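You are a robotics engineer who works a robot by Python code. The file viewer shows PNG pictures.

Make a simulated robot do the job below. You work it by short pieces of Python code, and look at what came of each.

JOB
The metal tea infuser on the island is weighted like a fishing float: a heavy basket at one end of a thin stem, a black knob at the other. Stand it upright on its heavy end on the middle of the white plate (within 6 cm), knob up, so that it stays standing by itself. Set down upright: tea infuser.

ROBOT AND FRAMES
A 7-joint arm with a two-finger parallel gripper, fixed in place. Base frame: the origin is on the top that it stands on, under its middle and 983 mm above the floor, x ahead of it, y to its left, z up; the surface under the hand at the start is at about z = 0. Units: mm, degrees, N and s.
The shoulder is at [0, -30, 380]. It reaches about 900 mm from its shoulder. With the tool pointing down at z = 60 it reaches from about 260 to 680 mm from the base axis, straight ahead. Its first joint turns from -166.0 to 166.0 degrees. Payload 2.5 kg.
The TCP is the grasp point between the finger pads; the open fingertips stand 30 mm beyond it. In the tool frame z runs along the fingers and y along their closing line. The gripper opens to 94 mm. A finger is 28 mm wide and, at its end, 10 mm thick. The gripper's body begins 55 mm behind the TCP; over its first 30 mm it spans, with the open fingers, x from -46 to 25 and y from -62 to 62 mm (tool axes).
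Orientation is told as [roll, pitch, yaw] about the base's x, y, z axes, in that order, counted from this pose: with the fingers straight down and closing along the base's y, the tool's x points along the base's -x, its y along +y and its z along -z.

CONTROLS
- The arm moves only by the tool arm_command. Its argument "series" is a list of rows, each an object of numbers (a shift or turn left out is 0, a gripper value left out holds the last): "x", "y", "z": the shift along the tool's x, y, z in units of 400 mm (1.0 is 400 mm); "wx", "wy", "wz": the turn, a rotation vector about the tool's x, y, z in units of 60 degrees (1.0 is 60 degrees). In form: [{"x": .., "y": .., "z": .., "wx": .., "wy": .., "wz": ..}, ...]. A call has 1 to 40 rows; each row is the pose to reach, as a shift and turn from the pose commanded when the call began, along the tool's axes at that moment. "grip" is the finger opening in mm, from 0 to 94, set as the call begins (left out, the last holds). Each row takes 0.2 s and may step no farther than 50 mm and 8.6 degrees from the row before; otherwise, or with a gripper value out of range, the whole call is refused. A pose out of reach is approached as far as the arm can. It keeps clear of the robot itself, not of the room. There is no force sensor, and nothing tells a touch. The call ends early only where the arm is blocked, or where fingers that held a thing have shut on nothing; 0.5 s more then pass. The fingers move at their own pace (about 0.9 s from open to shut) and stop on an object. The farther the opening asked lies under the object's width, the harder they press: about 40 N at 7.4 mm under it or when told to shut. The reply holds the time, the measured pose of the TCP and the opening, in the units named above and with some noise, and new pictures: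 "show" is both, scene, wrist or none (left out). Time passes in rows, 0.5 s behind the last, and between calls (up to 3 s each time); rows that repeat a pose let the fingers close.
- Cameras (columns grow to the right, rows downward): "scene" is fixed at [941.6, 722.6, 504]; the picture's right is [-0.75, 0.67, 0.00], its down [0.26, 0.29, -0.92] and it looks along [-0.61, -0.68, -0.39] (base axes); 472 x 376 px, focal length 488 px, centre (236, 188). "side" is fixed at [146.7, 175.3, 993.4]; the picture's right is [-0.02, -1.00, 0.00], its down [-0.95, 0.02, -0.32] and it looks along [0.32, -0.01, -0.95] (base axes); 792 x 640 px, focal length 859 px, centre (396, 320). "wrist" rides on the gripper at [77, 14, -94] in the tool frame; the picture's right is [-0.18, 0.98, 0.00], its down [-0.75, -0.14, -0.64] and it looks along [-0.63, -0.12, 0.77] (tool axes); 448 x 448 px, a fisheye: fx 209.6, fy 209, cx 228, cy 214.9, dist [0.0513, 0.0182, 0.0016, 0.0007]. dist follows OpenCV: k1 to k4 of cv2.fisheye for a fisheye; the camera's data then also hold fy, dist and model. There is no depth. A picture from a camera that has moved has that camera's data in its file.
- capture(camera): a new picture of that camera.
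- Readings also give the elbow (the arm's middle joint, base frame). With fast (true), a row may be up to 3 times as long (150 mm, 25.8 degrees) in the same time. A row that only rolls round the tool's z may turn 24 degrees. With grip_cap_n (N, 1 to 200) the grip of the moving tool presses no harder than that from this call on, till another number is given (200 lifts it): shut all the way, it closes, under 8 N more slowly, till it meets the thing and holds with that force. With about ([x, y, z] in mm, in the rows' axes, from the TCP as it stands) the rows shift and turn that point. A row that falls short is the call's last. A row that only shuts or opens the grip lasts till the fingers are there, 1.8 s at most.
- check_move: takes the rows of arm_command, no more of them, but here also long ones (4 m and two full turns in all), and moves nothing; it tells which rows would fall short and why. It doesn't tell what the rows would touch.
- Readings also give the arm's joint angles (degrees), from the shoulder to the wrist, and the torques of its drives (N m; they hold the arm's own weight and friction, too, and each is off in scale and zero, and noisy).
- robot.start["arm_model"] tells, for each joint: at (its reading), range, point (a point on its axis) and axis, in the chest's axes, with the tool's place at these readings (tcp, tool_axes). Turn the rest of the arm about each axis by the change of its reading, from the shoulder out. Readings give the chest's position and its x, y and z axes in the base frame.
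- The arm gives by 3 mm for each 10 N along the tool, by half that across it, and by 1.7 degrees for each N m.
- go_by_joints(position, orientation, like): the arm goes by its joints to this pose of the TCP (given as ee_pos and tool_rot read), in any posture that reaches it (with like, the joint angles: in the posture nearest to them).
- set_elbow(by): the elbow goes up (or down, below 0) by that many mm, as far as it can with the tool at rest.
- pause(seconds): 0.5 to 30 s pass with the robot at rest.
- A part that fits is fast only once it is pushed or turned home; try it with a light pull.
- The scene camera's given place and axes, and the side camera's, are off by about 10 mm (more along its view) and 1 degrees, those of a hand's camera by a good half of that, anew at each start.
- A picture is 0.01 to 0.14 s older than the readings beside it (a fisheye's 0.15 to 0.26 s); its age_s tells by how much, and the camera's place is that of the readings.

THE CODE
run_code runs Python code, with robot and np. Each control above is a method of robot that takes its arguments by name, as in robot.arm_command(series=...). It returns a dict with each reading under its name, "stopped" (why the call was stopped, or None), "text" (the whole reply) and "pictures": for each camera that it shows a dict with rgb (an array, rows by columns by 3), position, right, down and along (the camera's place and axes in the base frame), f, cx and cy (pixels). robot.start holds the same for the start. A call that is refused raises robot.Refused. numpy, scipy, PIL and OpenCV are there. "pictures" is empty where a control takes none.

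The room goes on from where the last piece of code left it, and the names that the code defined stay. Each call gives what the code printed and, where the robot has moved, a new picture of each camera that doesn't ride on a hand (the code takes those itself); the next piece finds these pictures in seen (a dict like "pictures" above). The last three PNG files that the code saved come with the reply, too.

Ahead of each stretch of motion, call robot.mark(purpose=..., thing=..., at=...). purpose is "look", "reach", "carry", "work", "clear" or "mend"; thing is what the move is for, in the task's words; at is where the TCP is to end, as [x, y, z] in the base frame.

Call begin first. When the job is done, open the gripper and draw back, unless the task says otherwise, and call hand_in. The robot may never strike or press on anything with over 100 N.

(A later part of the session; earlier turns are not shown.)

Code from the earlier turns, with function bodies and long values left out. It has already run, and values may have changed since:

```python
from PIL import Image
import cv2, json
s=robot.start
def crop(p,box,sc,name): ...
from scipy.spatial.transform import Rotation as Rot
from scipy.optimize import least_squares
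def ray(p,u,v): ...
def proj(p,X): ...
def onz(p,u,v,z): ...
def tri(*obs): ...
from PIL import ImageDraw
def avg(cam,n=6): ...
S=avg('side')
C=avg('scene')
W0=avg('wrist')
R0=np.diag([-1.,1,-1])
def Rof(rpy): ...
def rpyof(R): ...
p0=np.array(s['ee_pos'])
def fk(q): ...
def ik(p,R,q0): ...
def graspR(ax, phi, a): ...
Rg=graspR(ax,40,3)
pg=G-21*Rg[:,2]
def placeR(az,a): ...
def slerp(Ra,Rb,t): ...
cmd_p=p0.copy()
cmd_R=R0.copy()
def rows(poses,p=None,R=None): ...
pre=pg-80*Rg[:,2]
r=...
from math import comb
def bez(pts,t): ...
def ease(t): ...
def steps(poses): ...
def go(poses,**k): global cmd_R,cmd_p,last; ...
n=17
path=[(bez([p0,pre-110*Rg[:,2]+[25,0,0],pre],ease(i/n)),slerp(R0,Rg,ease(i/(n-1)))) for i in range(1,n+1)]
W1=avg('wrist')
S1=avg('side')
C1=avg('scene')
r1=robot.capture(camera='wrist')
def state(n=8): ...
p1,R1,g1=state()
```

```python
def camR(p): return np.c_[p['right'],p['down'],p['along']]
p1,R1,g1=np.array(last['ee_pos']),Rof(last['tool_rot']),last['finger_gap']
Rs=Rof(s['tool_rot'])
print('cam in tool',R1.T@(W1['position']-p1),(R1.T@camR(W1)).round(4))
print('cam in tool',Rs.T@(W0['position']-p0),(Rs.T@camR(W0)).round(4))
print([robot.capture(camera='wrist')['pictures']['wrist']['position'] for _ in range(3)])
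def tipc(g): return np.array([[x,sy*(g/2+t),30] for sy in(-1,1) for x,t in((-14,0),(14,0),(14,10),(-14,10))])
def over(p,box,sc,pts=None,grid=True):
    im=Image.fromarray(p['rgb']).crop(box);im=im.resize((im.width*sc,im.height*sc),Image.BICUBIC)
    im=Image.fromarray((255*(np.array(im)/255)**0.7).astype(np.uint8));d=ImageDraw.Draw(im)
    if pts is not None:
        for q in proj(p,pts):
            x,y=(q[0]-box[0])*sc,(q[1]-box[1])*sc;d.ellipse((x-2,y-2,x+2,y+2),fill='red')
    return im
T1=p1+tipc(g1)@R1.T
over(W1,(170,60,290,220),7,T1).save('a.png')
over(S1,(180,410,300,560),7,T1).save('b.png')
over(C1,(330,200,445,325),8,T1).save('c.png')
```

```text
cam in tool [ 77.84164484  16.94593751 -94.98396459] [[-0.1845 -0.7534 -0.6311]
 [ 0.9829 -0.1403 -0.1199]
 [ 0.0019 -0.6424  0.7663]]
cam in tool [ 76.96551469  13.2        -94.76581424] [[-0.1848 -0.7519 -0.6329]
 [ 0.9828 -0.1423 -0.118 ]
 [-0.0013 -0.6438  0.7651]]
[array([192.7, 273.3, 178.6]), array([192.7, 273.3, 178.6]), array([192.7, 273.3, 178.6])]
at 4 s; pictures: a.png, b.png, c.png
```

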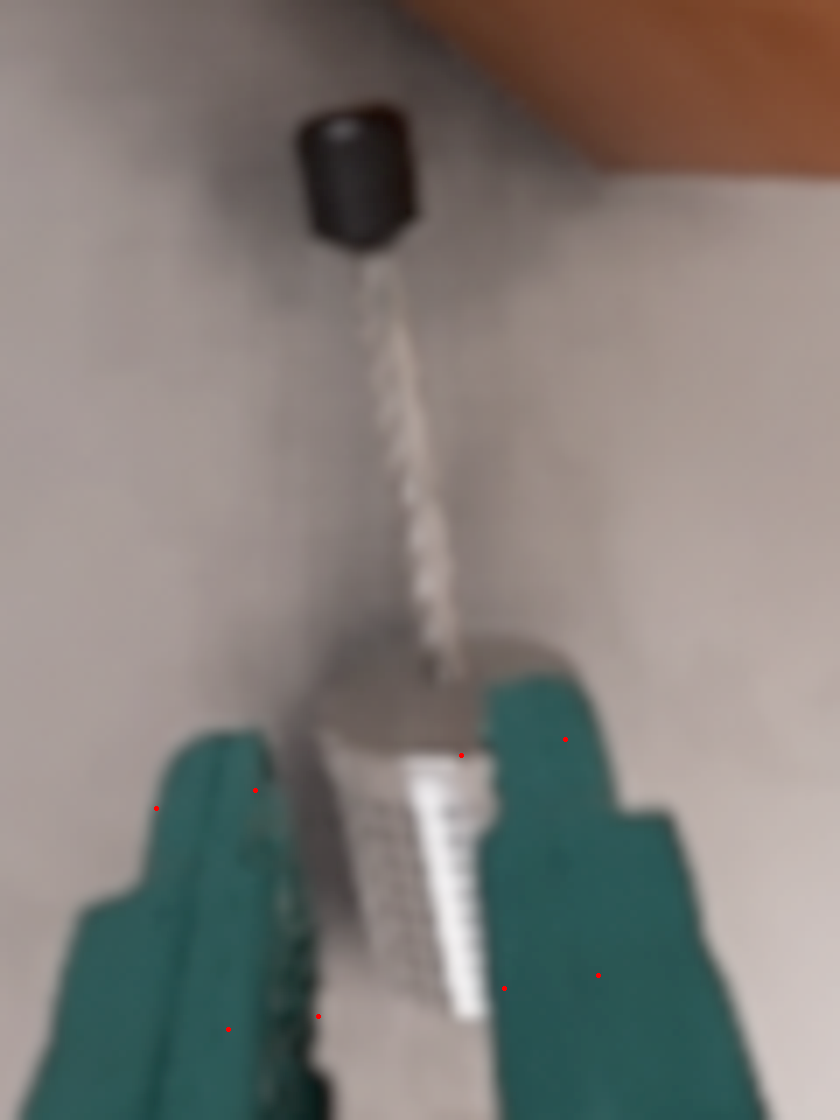

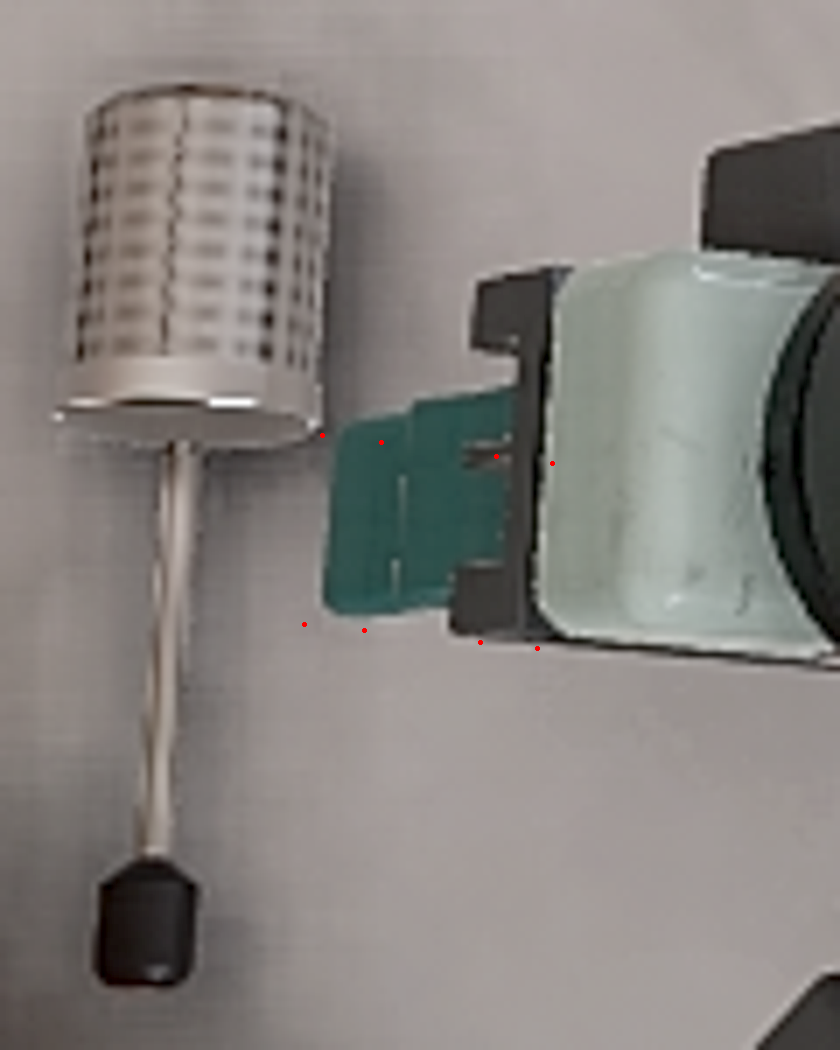

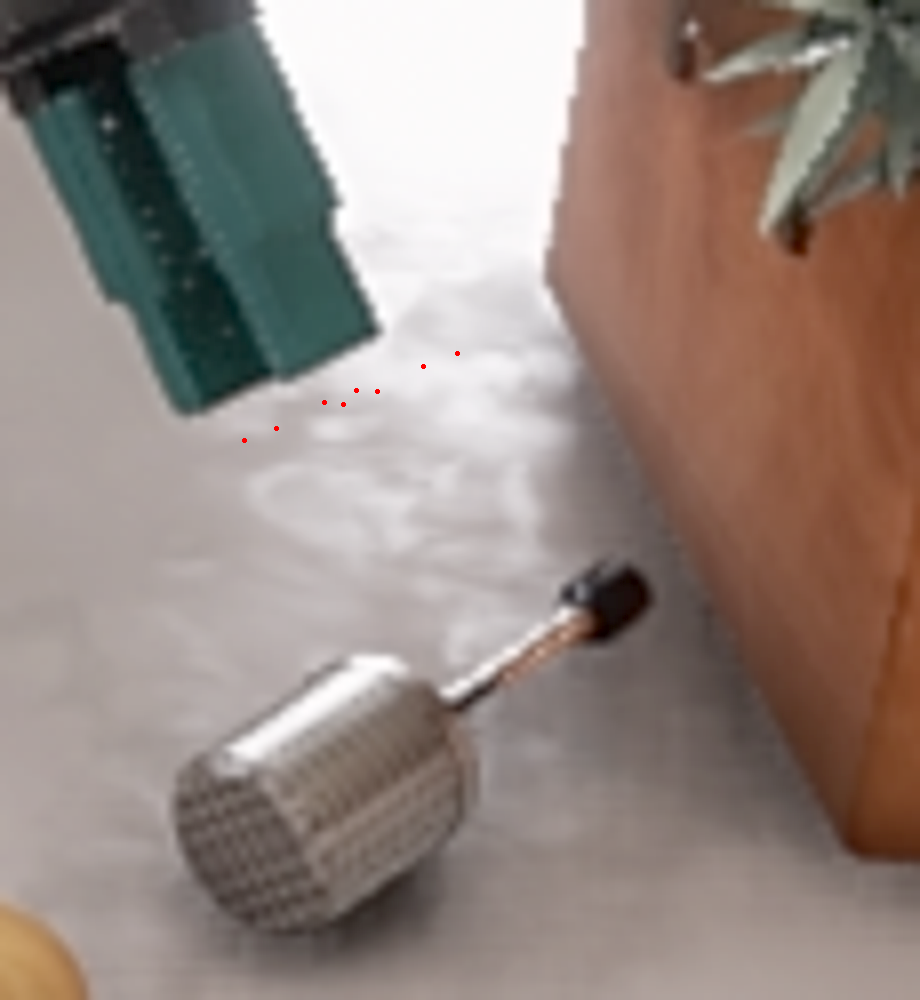

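```python
T0=p0+tipc(94)@Rs.T
over(W0,(130,90,330,250),6,T0).save('a.png')
over(S,(500,150,690,220),6,T0).save('b.png')
over(C,(100,40,200,110),10,T0).save('c.png')
```

```text
at 4 s; pictures: a.png, b.png, c.png
```

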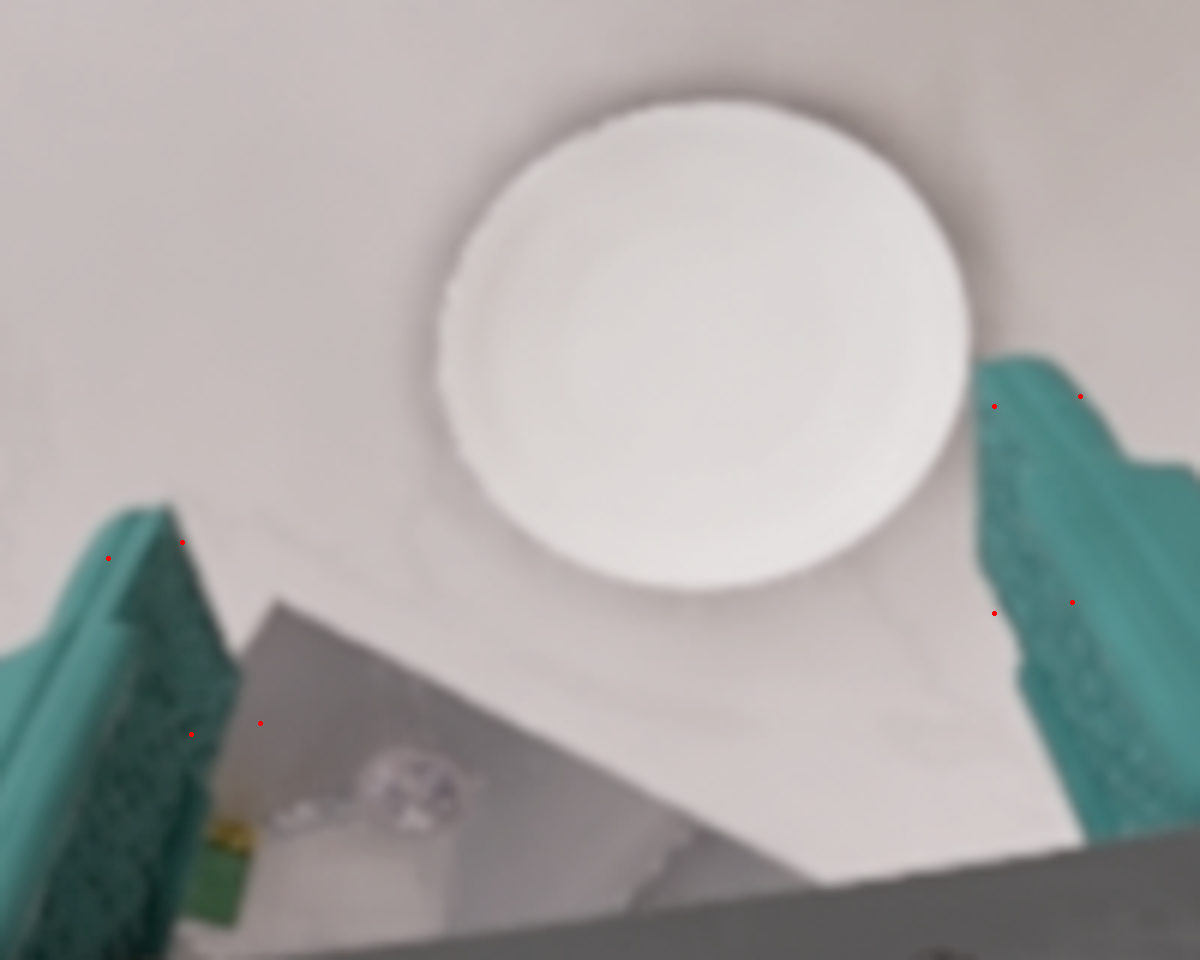

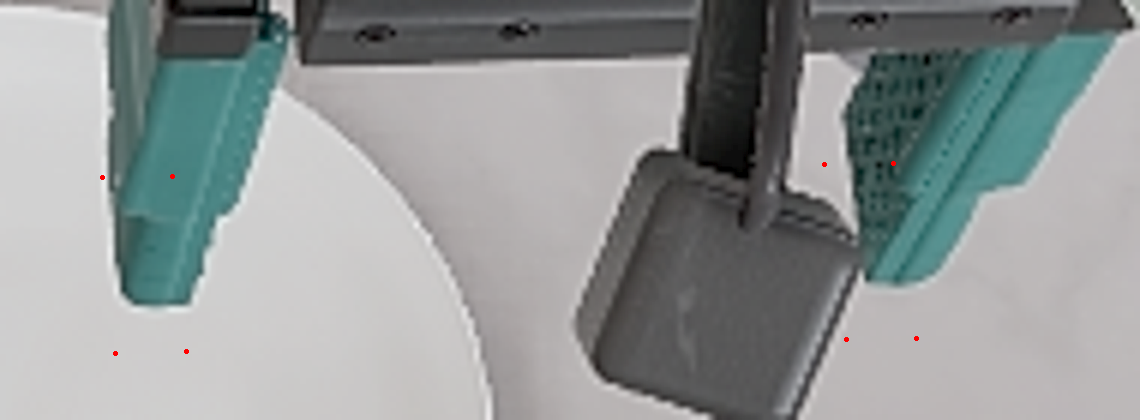

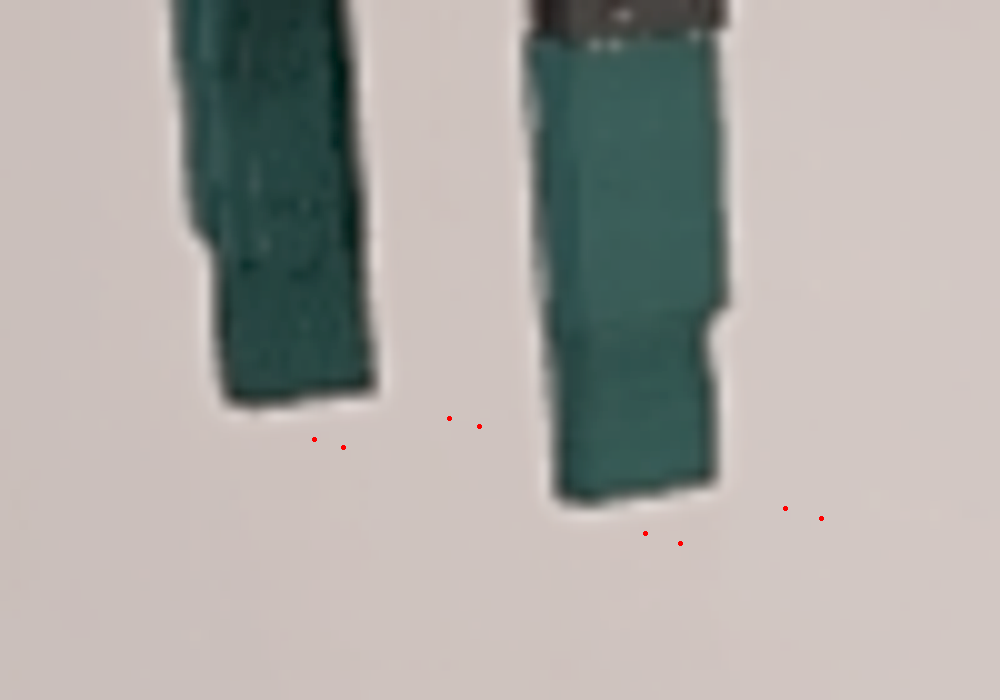

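```python
from scipy.ndimage import map_coordinates, gaussian_filter
Mr=Rot.from_matrix([R1.T@camR(W1),Rs.T@camR(W0),Rg.T@camR(W1),R0.T@camR(W0)]).mean().as_matrix();Mp=np.array([77.2,14.2,-94.4])
def toolof(W):
    R=Rot.from_matrix(camR(W)@Mr.T).as_matrix();return W['position']-R@Mp,R
for W in(W0,W1):print(toolof(W)[0].round(1),rpyof(toolof(W)[1]).round(2))
def adj(p,x):
    q=dict(p);R=camR(p);q['position']=p['position']+R@x[:3];R=R@Rot.from_rotvec(np.radians(x[3:6])).as_matrix()
    q['right'],q['down'],q['along']=R.T;return q
def px(b,sc,u,v): return np.array([b[0]+u/sc,b[1]+v/sc])
def rim(p,pts):
    e=cv2.fitEllipse(np.array(pts,np.float32));g=gaussian_filter(p['rgb'].astype(float).mean(2),0.5);out=[]
    c=np.array(e[0]);A=Rot.from_euler('z',e[2],degrees=True).as_matrix()[:2,:2]@np.diag(e[1])/2
    for t in np.linspace(0,2*np.pi,36,endpoint=False):
        v=A@[np.cos(t),np.sin(t)];u=v/np.linalg.norm(v);k=np.arange(-2,2.01,.1);Q=c+v+k[:,None]*u
        I=map_coordinates(g,[Q[:,1]-.5,Q[:,0]-.5],order=3);out.append(Q[np.argmin(np.gradient(I))])
    return np.array(out)
rimS=rim(S1,[(421,222),(583,224),(498,151),(505,297),(445,171),(447,277),(558,173)])
rimC=rim(C1,[px((30,220),6,*q) for q in[(137,370),(834,290),(560,140),(420,526),(700,445),(290,198),(200,465),(760,190)]])
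rimW=rim(W0,[px((130,90),6,*q) for q in[(437,355),(970,340),(715,99),(695,592),(520,178),(895,170),(510,520),(890,515)]])
b1=(170,60);b2=(180,410);b3=(330,200);b4=(130,90);b5=(500,150);b6=(100,40)
WS={'W0':W0,'W1':W1}
fing=[('W0','W0',(1,-47),px(b4,6,171,501)),('W0','W0',(-1,-47),px(b4,6,242,675)),('W0','W0',(1,47),px(b4,6,976,362)),('W0','W0',(-1,47),px(b4,6,978,560)),
('W1','W1',(1,-10),px(b1,7,264,731)),('W1','W1',(1,10),px(b1,7,484,686)),
('S','W0',(1,47),px(b5,6,190,305)),('S','W0',(1,-47),px(b5,6,866,283)),('S','W1',(-1,19),px(b2,7,338,422)),('S','W1',(1,19),px(b2,7,321,610)),
('C','W0',(-1,-56),px(b6,10,224,402)),('C','W0',(1,-47),px(b6,10,378,392)),('C','W0',(-1,47),px(b6,10,555,497)),('C','W0',(1,56),px(b6,10,718,483)),
('C','W1',(-1,10),px(b3,8,275,380)),('C','W1',(1,19),px(b3,8,383,332)),('C','W1',(-1,-19),px(b3,8,180,416))]
pts={'knob':[('W1',px(b1,7,358,176)),('S',px(b2,7,147,925)),('C',px(b3,8,607,600))],
'junc':[('W1',px(b1,7,447,680)),('S',px(b2,7,187,424))],
'corner':[('W1',px(b1,7,597,168)),('C',px(b3,8,848,857))],
'sink':[('W0',px(b4,6,277,597)),('S',np.array([650,167.])),('C',np.array([25.5,253.5]))],
'drain':[('W0',px(b4,6,416,792)),('S',np.array([616,64.]))],
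'potato':[('S',np.array([210.5,337.5])),('C',np.array([321,336.])),('W0',np.array([394,79.]))],
'bottom':[('C',px(b3,8,251,848)),('S',px(b2,7,210,122))]}
names=list(pts)
def cams(x):
    c={'S':adj(S,x[0:6]),'C':adj(C,x[6:12])}
    for k,W in WS.items(): c[k]=adj(W,x[12:18])
    return c
def res(x,verbose=False):
    c=cams(x);hw=x[18];pl=x[19:23];X=x[23:].reshape(-1,3)
    r=[x[0:6]/[8,8,15,.8,.8,.8],x[6:12]/[8,8,15,.8,.8,.8],x[12:18]/[5,5,7,.5,.5,.5],[(hw-13.5)/1]]
    for cn,tn,(sx,y),uv in fing:
        p,R=toolof(WS[tn]);e=proj(c[cn],p+R@[sx*hw,y,30])[0]-uv;r.append(e/0.7)
        if verbose:print(cn,tn,e.round(1))
    for nm,P_ in zip(names,X):
        for cn,uv in pts[nm]:
            e=proj(c[cn],P_)[0]-uv;r.append(e/(1.5 if nm=='potato' else .6))
            if verbose:print(nm,cn,e.round(1))
        if nm in('corner','sink'): r.append([P_[2]/1.5])
    for cn,Q in(('S',rimS),('C',rimC),('W0',rimW)):
        r.append([(np.linalg.norm(onz(c[cn],*q,pl[2])[:2]-pl[:2])-pl[3])/2.5 for q in Q])
    return np.concatenate(r)
c0=cams(np.zeros(18))
x0=np.r_[np.zeros(18),13.5,605,30,20,102,np.concatenate([tri(*[(c0[a],*b) for a,b in pts[n_]])[0] for n_ in names])]
o=least_squares(res,x0,loss='soft_l1');xb=o.x;res(xb,True)
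sd=np.sqrt(np.diag(np.linalg.inv(o.jac.T@o.jac)))
print(xb[:18].reshape(3,6).round(2),xb[18:23].round(1),sd[18:23].round(1))
for n_,a,b in zip(names,xb[23:].reshape(-1,3),sd[23:].reshape(-1,3)):print(n_,a.round(1),b.round(1))
```

```text
[486.2   5.6 362.3] [ 0.04  0.02 -0.02]
[275.  318.7  99.6] [40.07 -1.75 -3.16]
W0 W0 [ 0.1 -0. ]
W0 W0 [0.4 0.3]
W0 W0 [-0.3  0.1]
W0 W0 [-0.3  0.2]
W1 W1 [ 1.2 -1.1]
W1 W1 [-1.   0.3]
S W0 [ 0.9 -0.3]
S W0 [-1.   0.2]
S W1 [0.  0.8]
S W1 [ 0.3 -0.2]
C W0 [-0.1 -0. ]
C W0 [ 0.2 -0.2]
C W0 [-0.3  0.1]
C W0 [0.  0.1]
C W1 [ 0.5 -0.1]
C W1 [0.3 0. ]
C W1 [ 0.5 -0.3]
knob W1 [-0.  -0.7]
knob S [-0.1 -0.5]
knob C [-0.6  0. ]
junc W1 [-0.2  0.6]
junc S [-0.4  0.4]
corner W1 [ 0.1 -0.1]
corner C [-0.2  0.1]
sink W0 [0.  0.3]
sink S [-0.   0.1]
sink C [ 0. -0.]
drain W0 [-0.3  0.1]
drain S [-0.1  0. ]
potato S [0.3 0.1]
potato C [-0.1  0.2]
potato W0 [ 0.8 -0. ]
bottom C [0. 0.]
bottom S [ 0. -0.]
[[ 4.75  1.99  2.66 -0.15 -0.43  0.59]
 [ 3.07 -1.73  1.66 -0.4   0.84 -0.16]
 [-1.72  7.33 -0.46  0.31  0.98  0.3 ]] [ 13.3 601.2  36.9  19.4  99.9] [0.2 1.2 1.6 1.1 0.3]
knob [224.9 392.6  22.8] [0.8 0.8 1.1]
junc [302.4 390.6  20.2] [1.2 1.3 2.1]
corner [240.1 460.8   0. ] [0.9 1.1 0.9]
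sink [ 6.811e+02 -1.622e+02 -2.000e-01] [1.9 2.3 1.3]
drain [1014.6 -213.  -251.4] [23.7 10.9 32.2]
potato [460.1 391.9  21.2] [1.6 1.7 2.5]
bottom [352.5 388.8  18.8] [0.9 0.9 1.3]
at 4 s; pictures: none, as the robot has not moved
```

```python
B=np.array([352.5,388.8,19.6]);K=np.array([224.9,392.6,22.7]);ax=(K-B)/np.linalg.norm(K-B)
G=B+75*ax;Rg=graspR(ax,40,3);pg=G-21*Rg[:,2]+0.5*Rg[:,1]
print(G,pg,(pg+tipc(17)@Rg.T)[:,2].round(1))
a0,Ra=cmd_p.copy(),cmd_R.copy();n=8
path=[(bez([a0,pg-45*Rg[:,2],pg-25*Rg[:,2],pg],ease(i/n)),slerp(Ra,Rg,ease(i/4))) for i in range(1,n+1)]
robot.mark(purpose='reach',thing='tea infuser',at=pg.round().tolist())
go(path,grip=17)
W2=avg('wrist');S2=avg('side');C2=avg('scene')
p2,R2=toolof(W2);print(p2,rpyof(R2),R2.T@(G-p2))
M=np.r_[p2+tipc(17)@R2.T,[B+k*ax for k in(0,50,62,75,88,110,128)]]
over(adj(W2,xb[12:18]),(160,50,290,220),6,M).save('a.png')
over(adj(S2,xb[0:6]),(150,410,330,620),5,M).save('b.png')
over(adj(C2,xb[6:12]),(320,170,445,325),7,M).save('c.png')
```

```text
[277.55533045 391.03189455  21.42075608] [276.46485174 377.96154485  37.82888866] [ 9.6  9.2  2.7  3.2 20.5 20.1 26.5 27. ]
time_s: 6.0
ee_pos: [276.1, 375.9, 38.1]
tool_rot: [40.0, -1.0, -3.7]
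finger_gap: 16.9
joint angles: [-4.5, 80.2, 47.7, 117.1, 18.7, -26.8, -4.8]
joint torques: [1.57, -16.89, 7.53, 0.71, -0.56, -0.12, 0.05]
elbow: [363.1, 26.8, 416.8]
joints allow a turn about the tool's z of: [240.0, -340.0]
chest position: [-0.0, 0.1, 378.7]
chest axes: [[1.0, 0.0, 0.0], [0.0, 1.0, 0.0], [0.0, 0.0, 1.0]]
stopped None aim [276.5 378.   37.8] [40.  -0.9 -3.6]
[276.9352784  377.12869695  38.6971021 ] [39.97413741 -1.07430915 -3.66673785] [ 0.59423707 -0.43076072 22.17243395]
at 6 s; pictures: scene, side, a.png, b.png, c.png
```

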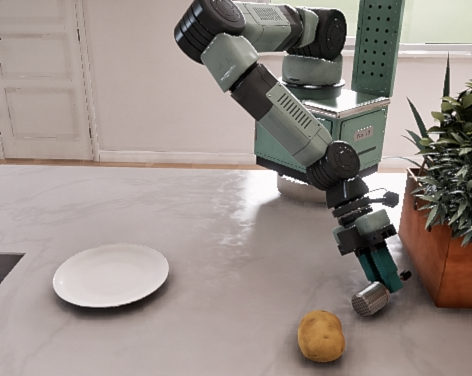

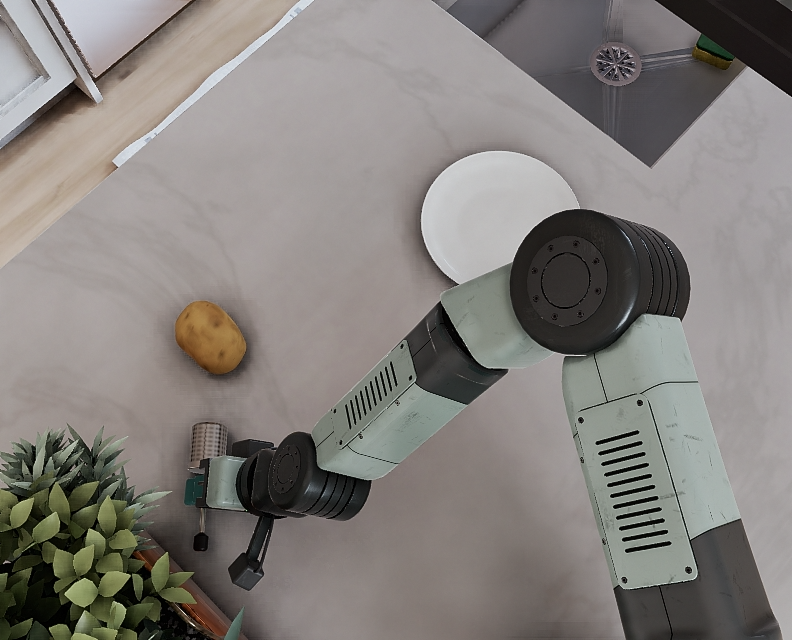

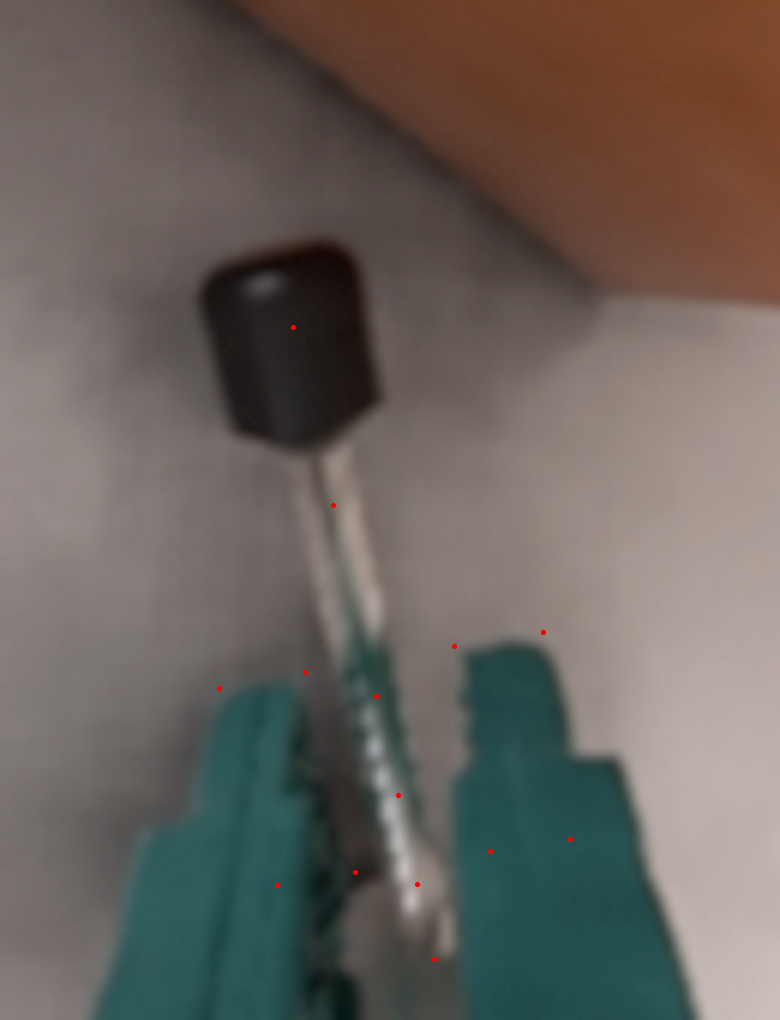

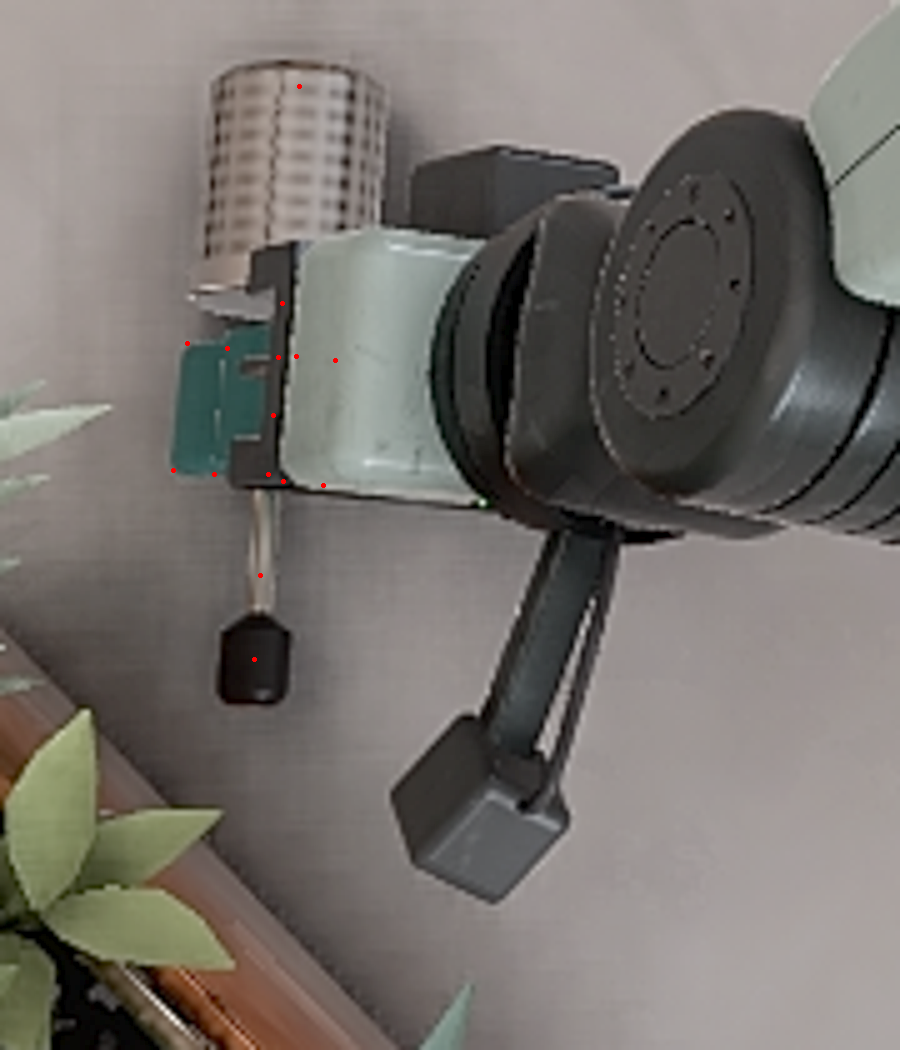

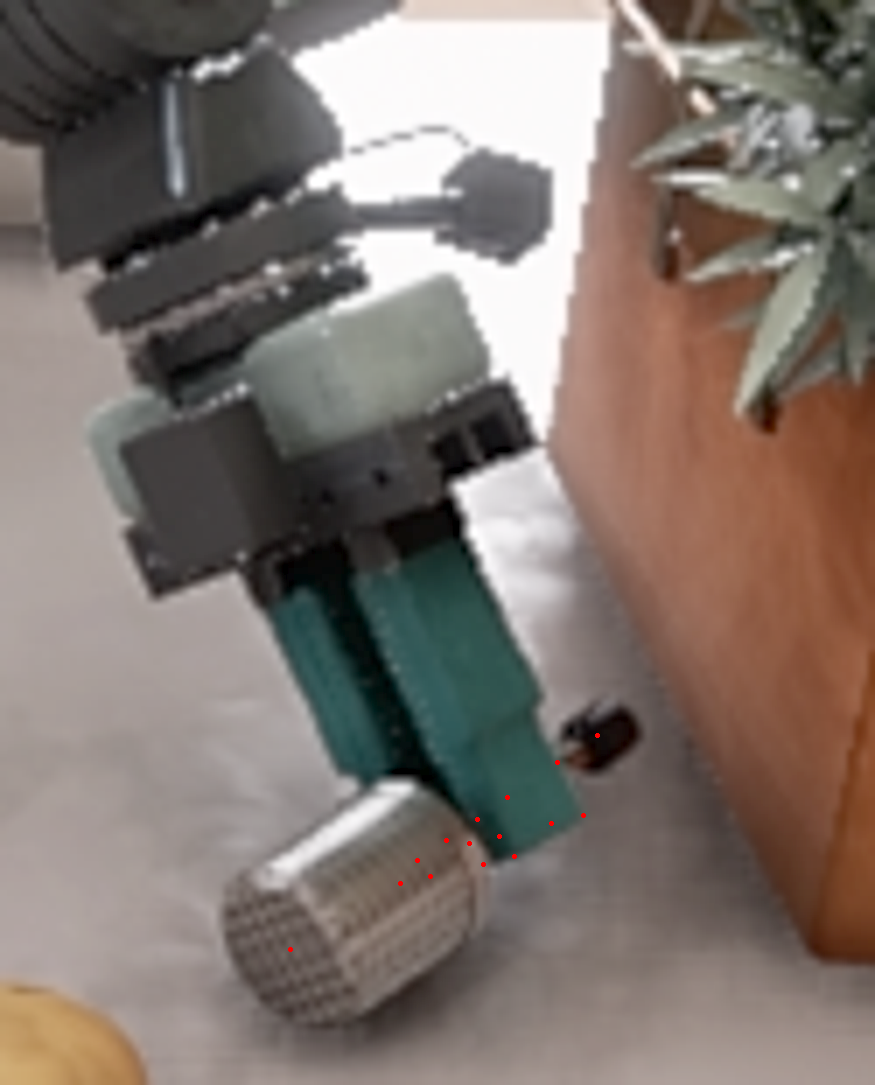

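```python
pg2=pg+1.8*Rg[:,2]-0.3*Rg[:,1]
robot.mark(purpose='reach',thing='tea infuser',at=pg2.round().tolist())
go([(pg+(pg2-pg)*t,Rg) for t in(.33,.67,1)],grip=0)
W3=avg('wrist');S3=avg('side');C3=avg('scene')
p3,R3=toolof(W3);print(p3,rpyof(R3),R3.T@(G-p3))
M=np.array([B+k*ax for k in(0,50,62,75,88,110,128)])
over(adj(W3,xb[12:18]),(160,50,290,220),6,M).save('a.png')
over(adj(C3,xb[6:12]),(320,170,445,325),7,M).save('c.png')
```

```text
time_s: 7.0
ee_pos: [278.3, 376.4, 37.2]
tool_rot: [40.0, -1.2, -3.6]
finger_gap: 4.4
joint angles: [-4.6, 80.4, 47.7, 116.9, 18.6, -26.9, -4.8]
joint torques: [1.9, -15.93, 6.74, 0.33, -0.31, -0.14, 0.07]
elbow: [361.1, 28.8, 415.0]
joints allow a turn about the tool's z of: [240.0, -340.0]
chest position: [-0.0, 0.1, 378.7]
chest axes: [[1.0, 0.0, 0.0], [0.0, 1.0, 0.0], [0.0, 0.0, 1.0]]
stopped None aim [276.5 378.9  36.3] [40.  -0.9 -3.6]
[277.78170783 377.24808386  38.41381753] [39.94810467 -1.24823667 -3.54654259] [ 1.44852395 -0.35739875 21.83077795]
at 7 s; pictures: scene, side, a.png, c.png
```

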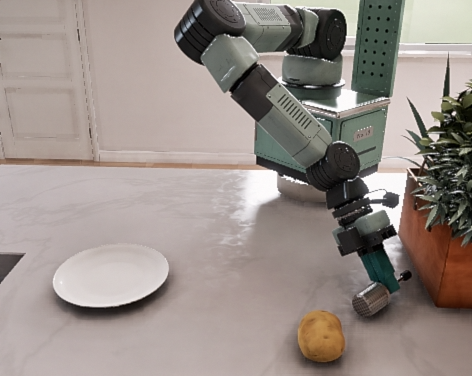

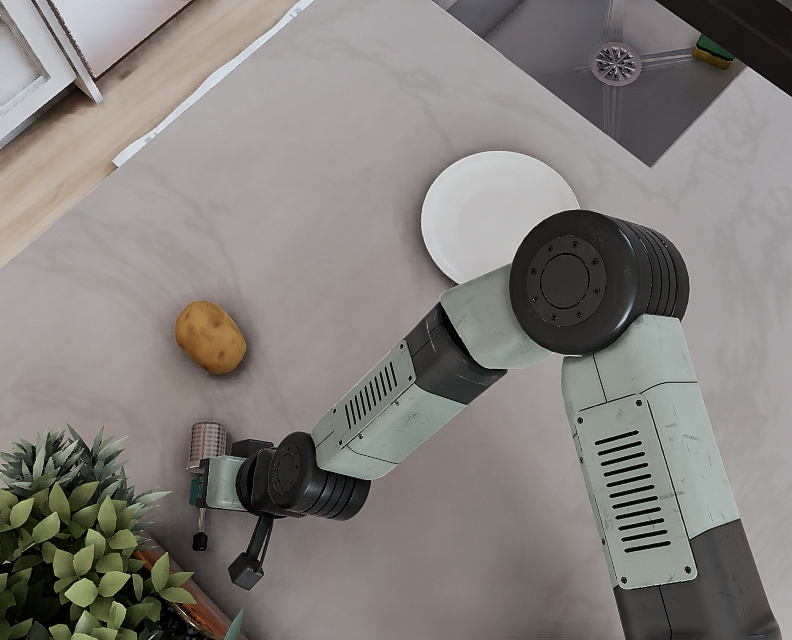

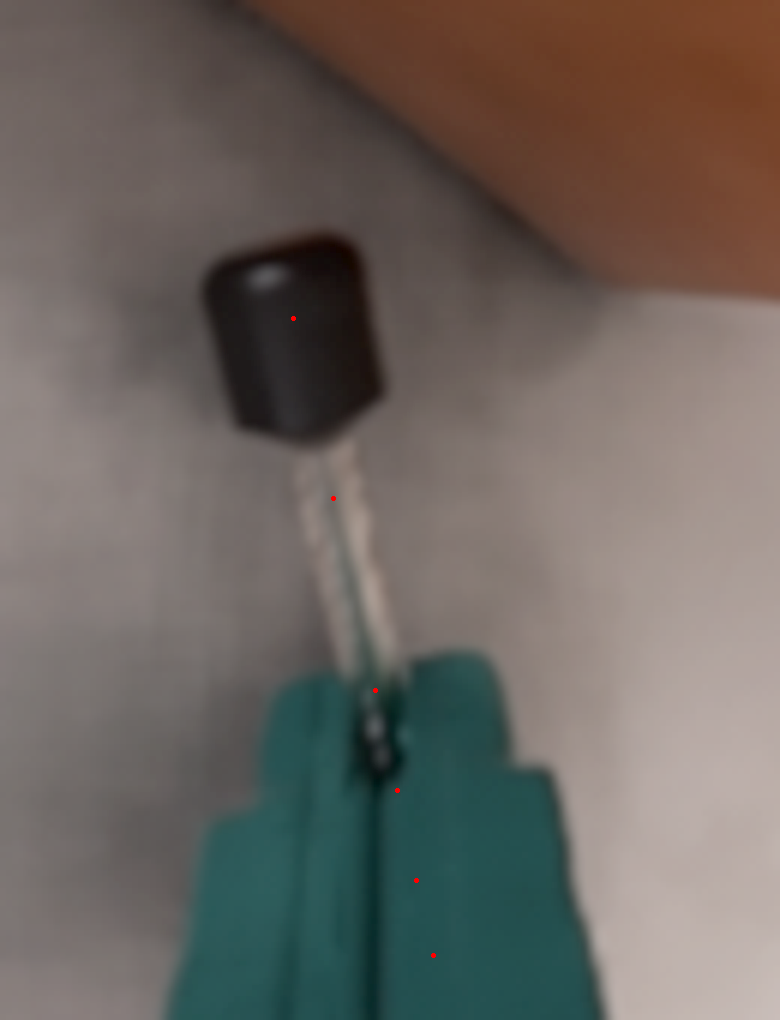

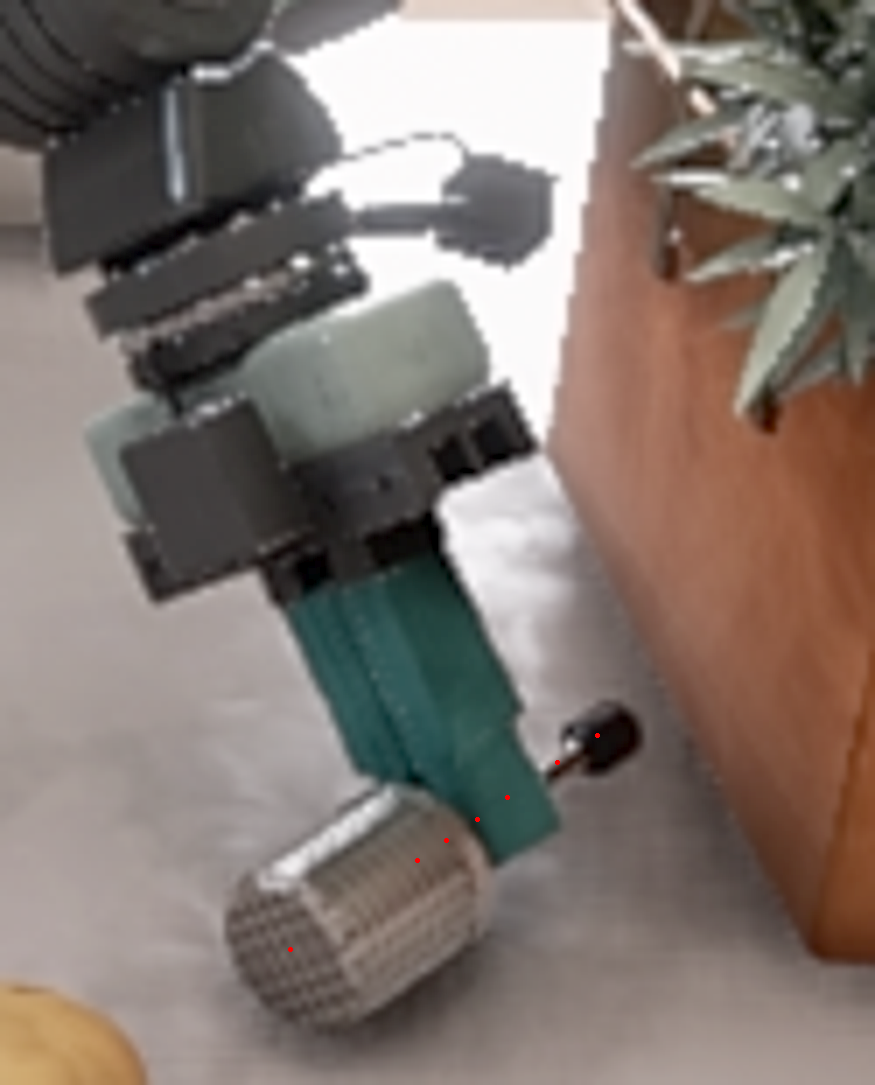

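```python
Gt=np.array([0,0,21.8]);axt=R3.T@ax;print('axis in tool',axt)
PL=np.array([601.2,36.9]);Rp=placeR(60,3)
hover=np.r_[PL,6+74+30]-Rp@Gt
qn=np.array(last['joint angles']);qn,_=ik(cmd_p,cmd_R,qn)
qf,e=ik(hover,Rp,np.array([29,80,20,77,86,67,18.]));print(qf.round(),e)
a0,Ra=cmd_p.copy(),cmd_R.copy();g0=a0+Ra@Gt;gf=hover+Rp@Gt
n=26;path=[]
for i in range(1,n+1):
    t=ease(i/n);u=ease((i-3)/(n-4))
    R=slerp(Ra,Rp,u)
    g=bez([g0,g0+[0,-75,150],gf+[-50,50,90],gf],t);path.append((g-R@Gt,R))
print(steps(path),robot.check_move(series=rows(path))['text'])
q=qn
for p,R in path:
    q,e=ik(p,R,q);print((p+R@Gt).round(),'bottom',(p+R@(Gt-74*axt)).round(),'knob',(p+R@(Gt+64*axt)).round(),'cam',(p+R@[88,14,-105]).round(),q.round())
```

```text
axis in tool [ 0.99842344  0.00494237 -0.05591248]
[25. 80. 15. 83. 92. 71. 17.] 0.0014339173034444656
(np.float64(38.05900049575089), np.float64(8.01082584780156)) every row is in reach
[278. 392.  21.] bottom [352. 390.  19.] knob [214. 394.  23.] cam [184. 327. 126.] [-10.  75.  41. 117.   7. -25.  13.]
[278. 389.  26.] bottom [352. 387.  24.] knob [214. 391.  28.] cam [184. 325. 131.] [-12.  73.  39. 118.   2. -25.  21.]
[279. 385.  34.] bottom [352. 383.  32.] knob [215. 387.  36.] cam [185. 320. 139.] [-13.  70.  36. 119.  -4. -24.  28.]
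[280. 378.  44.] bottom [354. 376.  41.] knob [216. 381.  47.] cam [187. 313. 149.] [-14.  67.  34. 120.  -9. -24.  36.]
[284. 370.  57.] bottom [358. 366.  52.] knob [220. 373.  60.] cam [191. 304. 162.] [-14.  64.  33. 122. -16. -24.  44.]
[290. 358.  70.] bottom [363. 352.  64.] knob [226. 363.  76.] cam [199. 292. 177.] [-12.  62.  32. 124. -23. -24.  53.]
[299. 343.  85.] bottom [371. 335.  75.] knob [236. 350.  94.] cam [210. 277. 193.] [ -8.  60.  32. 125. -33. -25.  64.]
[311. 326. 100.] bottom [383. 315.  86.] knob [249. 335. 112.] cam [225. 258. 210.] [ -5.  58.  31. 126. -44. -26.  76.]
[327. 306. 114.] bottom [397. 292.  95.] knob [266. 317. 131.] cam [244. 237. 226.] [ -3.  56.  27. 127. -58. -29.  93.]
[346. 283. 127.] bottom [414. 266. 102.] knob [288. 297. 149.] cam [267. 212. 240.] [ -3.  53.  21. 126. -69. -37. 108.]
[369. 258. 139.] bottom [433. 239. 107.] knob [314. 275. 166.] cam [294. 185. 253.] [ -3.  52.  15. 124. -77. -45. 120.]
[394. 232. 148.] bottom [454. 211. 110.] knob [342. 250. 181.] cam [323. 156. 263.] [ -1.  52.  10. 121. -83. -52. 130.]
[421. 206. 155.] bottom [475. 183. 110.] knob [373. 225. 194.] cam [354. 126. 270.] [  1.  54.   6. 118. -86. -59. 139.]
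[448. 179. 159.] bottom [497. 157. 108.] knob [406. 198. 203.] cam [385.  95. 273.] [  3.  56.   4. 113. -88. -65. 147.]
[474. 154. 160.] bottom [517. 132. 104.] knob [438. 173. 210.] cam [415.  66. 274.] [  6.  59.   2. 109. -89. -69. 155.]
[500. 131. 160.] bottom [535. 111.  98.] knob [469. 148. 213.] cam [444.  38. 271.] [  8.  62.   2. 104. -89. -73. 163.]
[523. 109. 156.] bottom [551.  92.  91.] knob [498. 125. 213.] cam [469.  13. 266.] [ 10.  64.   1. 100. -88. -76. 170.]
[543.  91. 151.] bottom [565.  76.  83.] knob [523. 104. 211.] cam [491.  -9. 258.] [ 19.  68.  10.  98. -90. -71. 172.]
[559.  76. 145.] bottom [576.  64.  74.] knob [545.  86. 207.] cam [509. -27. 249.] [ 25.  71.  18.  98. -90. -66. 172.]
[573.  64. 138.] bottom [584.  55.  66.] knob [563.  71. 201.] cam [523. -42. 240.] [ 31.  75.  25.  98. -90. -61. 172.]
[583.  54. 131.] bottom [590.  49.  58.] knob [577.  59. 195.] cam [534. -54. 230.] [ 36.  78.  31.  98. -90. -56. 172.]
[591.  47. 124.] bottom [595.  44.  50.] knob [587.  50. 188.] cam [542. -63. 221.] [ 40.  82.  36.  98. -90. -51. 172.]
[596.  42. 118.] bottom [597.  41.  44.] knob [594.  43. 182.] cam [547. -69. 214.] [ 42.  85.  39.  98. -90. -48. 172.]
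[599.  39. 114.] bottom [599.  39.  40.] knob [599.  39. 178.] cam [550. -73. 209.] [ 44.  86.  41.  98. -90. -45. 172.]
[601.  37. 111.] bottom [600.  38.  37.] knob [601.  37. 175.] cam [552. -75. 205.] [ 44.  87.  41.  97. -90. -45. 172.]
[601.  37. 110.] bottom [601.  37.  36.] knob [601.  37. 174.] cam [552. -76. 205.] [ 44.  87.  41.  97. -90. -45. 172.]
at 7 s; pictures: scene, side
```

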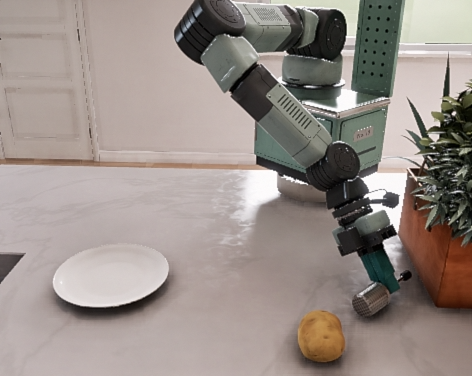

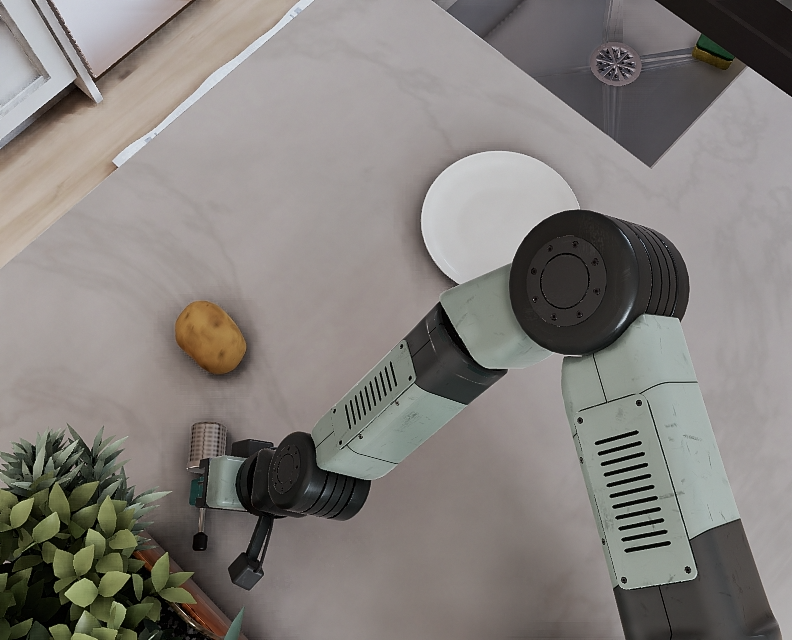

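```python
def probe(path):
    p,R=path[-1]
    for sg in(1,-1):
        ex=[(p+[0,0,100],R)]+[(p+[0,0,100],R@Rot.from_euler('z',sg*k,degrees=True).as_matrix()) for k in(30,60,90,120,150)]
        print(sg,robot.check_move(series=rows(path+ex))['text'])
probe(path);pathA=path
def ikm(p,R,q0):
    def f(q):
        a,b,_=fk(q);return np.r_[a-p,300*Rot.from_matrix(b@R.T).as_rotvec(),0.02*(q-q0)]
    return least_squares(f,q0).x
q=np.array(last['joint angles'])
for p,R in pathA:q=ikm(p,R,q)
print('A min norm',q.round())
qn=ikm(cmd_p,cmd_R,np.array(last['joint angles']));qf=ikm(hover,Rp,np.array([29,80,20,77,86,67,18.]))
path=[];n=26;q=qn
for i in range(1,n+1):
    t=ease(i/n);u=ease((i-2)/(n-2))
    p,R,_=fk(qn+(qf-qn)*u);R=Rot.from_matrix(R).as_matrix()
    if i==n:R=Rp
    g=bez([g0,g0+[0,-85,140],gf+[-50,70,80],gf],t);path.append((g-R@Gt,R));p=g-R@Gt
    q=ikm(p,R,q);print(g.round(),'bottom',(p+R@(Gt-74*axt)).round(),'knob',(p+R@(Gt+64*axt)).round(),'cam',(p+R@[88,14,-105]).round(),q.round())
print(steps(path));probe(path);pathB=path
```

```text
1 every row is in reach
-1 every row is in reach
A min norm [51. 98. 57. 83. 44. 38. 33.]
[278. 392.  21.] bottom [352. 390.  19.] knob [214. 394.  23.] cam [184. 327. 126.] [ -5.  80.  48. 117.  19. -27.  -5.]
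[278. 389.  26.] bottom [352. 387.  23.] knob [214. 391.  28.] cam [184. 324. 130.] [ -4.  80.  48. 118.  19. -27.  -5.]
[279. 384.  33.] bottom [352. 382.  30.] knob [215. 387.  35.] cam [185. 320. 138.] [ -4.  78.  48. 119.  20. -26.  -4.]
[280. 377.  43.] bottom [354. 373.  38.] knob [217. 380.  46.] cam [188. 315. 151.] [ -3.  76.  48. 120.  21. -25.  -4.]
[284. 368.  54.] bottom [357. 362.  47.] knob [220. 373.  60.] cam [195. 309. 167.] [ -1.  74.  48. 121.  24. -22.  -3.]
[290. 356.  67.] bottom [362. 347.  56.] knob [227. 363.  77.] cam [205. 302. 185.] [ -0.  70.  48. 122.  27. -19.  -1.]
[299. 341.  81.] bottom [370. 329.  65.] knob [237. 351.  95.] cam [219. 292. 205.] [  2.  67.  47. 122.  31. -14.   0.]
[311. 324.  95.] bottom [380. 308.  74.] knob [251. 338. 113.] cam [239. 281. 225.] [  3.  63.  46. 122.  34.  -7.   3.]
[327. 304. 108.] bottom [393. 284.  81.] knob [270. 322. 132.] cam [264. 266. 245.] [  5.  59.  43. 121.  37.   1.   6.]
[346. 283. 121.] bottom [408. 257.  88.] knob [294. 305. 149.] cam [293. 248. 262.] [  7.  56.  40. 119.  39.   9.   9.]
[369. 259. 132.] bottom [424. 229.  92.] knob [321. 285. 166.] cam [327. 226. 277.] [  9.  55.  37. 116.  40.  17.  13.]
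[394. 234. 141.] bottom [442. 201.  95.] knob [353. 264. 180.] cam [363. 200. 289.] [ 12.  54.  35. 113.  40.  25.  18.]
[421. 209. 147.] bottom [460. 173.  96.] knob [386. 240. 191.] cam [400. 171. 296.] [ 15.  55.  33. 109.  41.  31.  21.]
[448. 184. 152.] bottom [479. 147.  96.] knob [421. 216. 200.] cam [435. 140. 300.] [ 18.  57.  31. 105.  43.  37.  25.]
[474. 160. 153.] bottom [498. 124.  93.] knob [455. 191. 206.] cam [468. 107. 299.] [ 22.  59.  31. 101.  45.  42.  28.]
[500. 137. 153.] bottom [515. 104.  89.] knob [486. 166. 208.] cam [495.  74. 295.] [25. 62. 31. 97. 48. 45. 30.]
[523. 117. 151.] bottom [532.  87.  83.] knob [515. 142. 209.] cam [517.  43. 287.] [28. 66. 31. 94. 50. 47. 31.]
[543.  98. 146.] bottom [547.  73.  77.] knob [539. 120. 206.] cam [534.  15. 277.] [31. 69. 32. 91. 53. 48. 31.]
[559.  82. 141.] bottom [560.  62.  70.] knob [558. 100. 203.] cam [545.  -9. 265.] [33. 73. 33. 89. 57. 49. 31.]
[573.  69. 135.] bottom [572.  54.  63.] knob [573.  82. 198.] cam [552. -29. 253.] [36. 76. 35. 87. 60. 49. 29.]
[583.  58. 129.] bottom [581.  48.  55.] knob [584.  68. 192.] cam [555. -45. 240.] [37. 80. 36. 86. 62. 50. 27.]
[591.  50. 123.] bottom [589.  44.  49.] knob [592.  56. 186.] cam [555. -57. 229.] [39. 82. 38. 85. 64. 50. 25.]
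[596.  44. 117.] bottom [594.  41.  44.] knob [597.  47. 181.] cam [555. -66. 219.] [40. 85. 39. 84. 66. 50. 23.]
[599.  40. 113.] bottom [598.  39.  39.] knob [600.  41. 177.] cam [554. -72. 211.] [41. 87. 40. 83. 67. 50. 22.]
[601.  38. 111.] bottom [600.  38.  37.] knob [601.  38. 175.] cam [553. -75. 206.] [42. 88. 40. 83. 68. 50. 21.]
[601.  37. 110.] bottom [601.  37.  36.] knob [601.  37. 174.] cam [552. -76. 205.] [42. 88. 40. 83. 68. 50. 21.]
(np.float64(37.66932363596564), np.float64(8.462156010983806))
1 every row is in reach
-1 every row is in reach
at 7 s; pictures: scene, side
```

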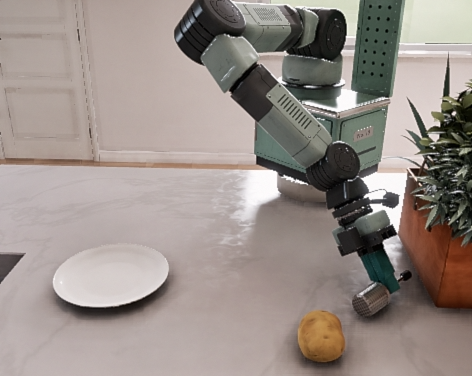

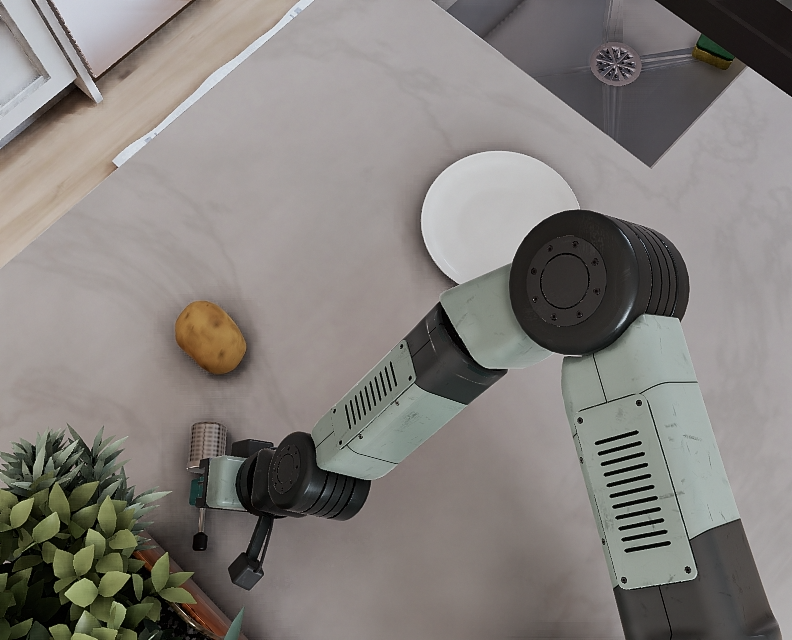

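```python
gf=np.r_[PL,6+74+24];hover=gf-Rp@Gt
path=[];n=27
for i in range(1,n+1):
    t=ease(i/n);u=ease((i-2.5)/(n-2.5))
    R=Rot.from_matrix(fk(qn+(qf-qn)*u)[1]).as_matrix() if i<n else Rp
    g=bez([g0,g0+[0,-110,135],gf+[-50,70,80],gf],t);path.append((g-R@Gt,R))
print(steps(path),robot.check_move(series=rows(path))['text'])
body=np.array([[x,55,z] for x in(-25,0,25) for z in(-55,-80,-105)])
print('leaf clearance',min(np.linalg.norm(p+body@R.T-np.array([256,390,187]),axis=1).min() for p,R in path))
robot.mark(purpose='carry',thing='tea infuser',at=(hover-[0,0,24]).round().tolist())
go(path)
W4=avg('wrist');S4=avg('side');C4=avg('scene')
p4,R4=toolof(W4);print(p4,rpyof(R4))
Mt=(M-p3)@R3;M4=p4+Mt@R4.T;print(M4.round(1))
over(adj(W4,xb[12:18]),(100,30,360,290),4,M4).save('a.png')
over(adj(S4,xb[0:6]),(410,120,620,310),5,M4).save('b.png')
over(adj(C4,xb[6:12]),(40,170,180,320),7,M4).save('c.png')
```

```text
(np.float64(35.57447264092745), np.float64(8.29468332370052)) every row is in reach
leaf clearance 48.999255388197604
time_s: 12.7
ee_pos: [590.7, 15.9, 106.4]
tool_rot: [3.5, 87.0, -116.6]
finger_gap: 4.4
joint angles: [41.0, 88.4, 38.8, 82.1, 69.3, 51.7, 20.1]
joint torques: [0.95, -20.43, 6.85, -1.83, 0.17, 1.24, 0.08]
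elbow: [292.6, -253.5, 362.0]
joints allow a turn about the tool's z of: [150.0, -240.0]
chest position: [-0.0, 0.1, 378.7]
chest axes: [[1.0, 0.0, 0.0], [0.0, 1.0, 0.0], [0.0, 0.0, 1.0]]
stopped None aim [590.3  18.  105.1] [   0.   87. -120.]
[591.30655511  16.18175343 108.17507958] [   3.12072704   86.96399998 -116.88803016]
[[601.9  35.6  33.5]
 [601.9  35.4  83.5]
 [601.9  35.4  95.5]
 [601.9  35.3 108.5]
 [601.9  35.3 121.5]
 [601.9  35.2 143.5]
 [602.   35.1 161.5]]
at 13 s; pictures: scene, side, a.png, b.png, c.png
```

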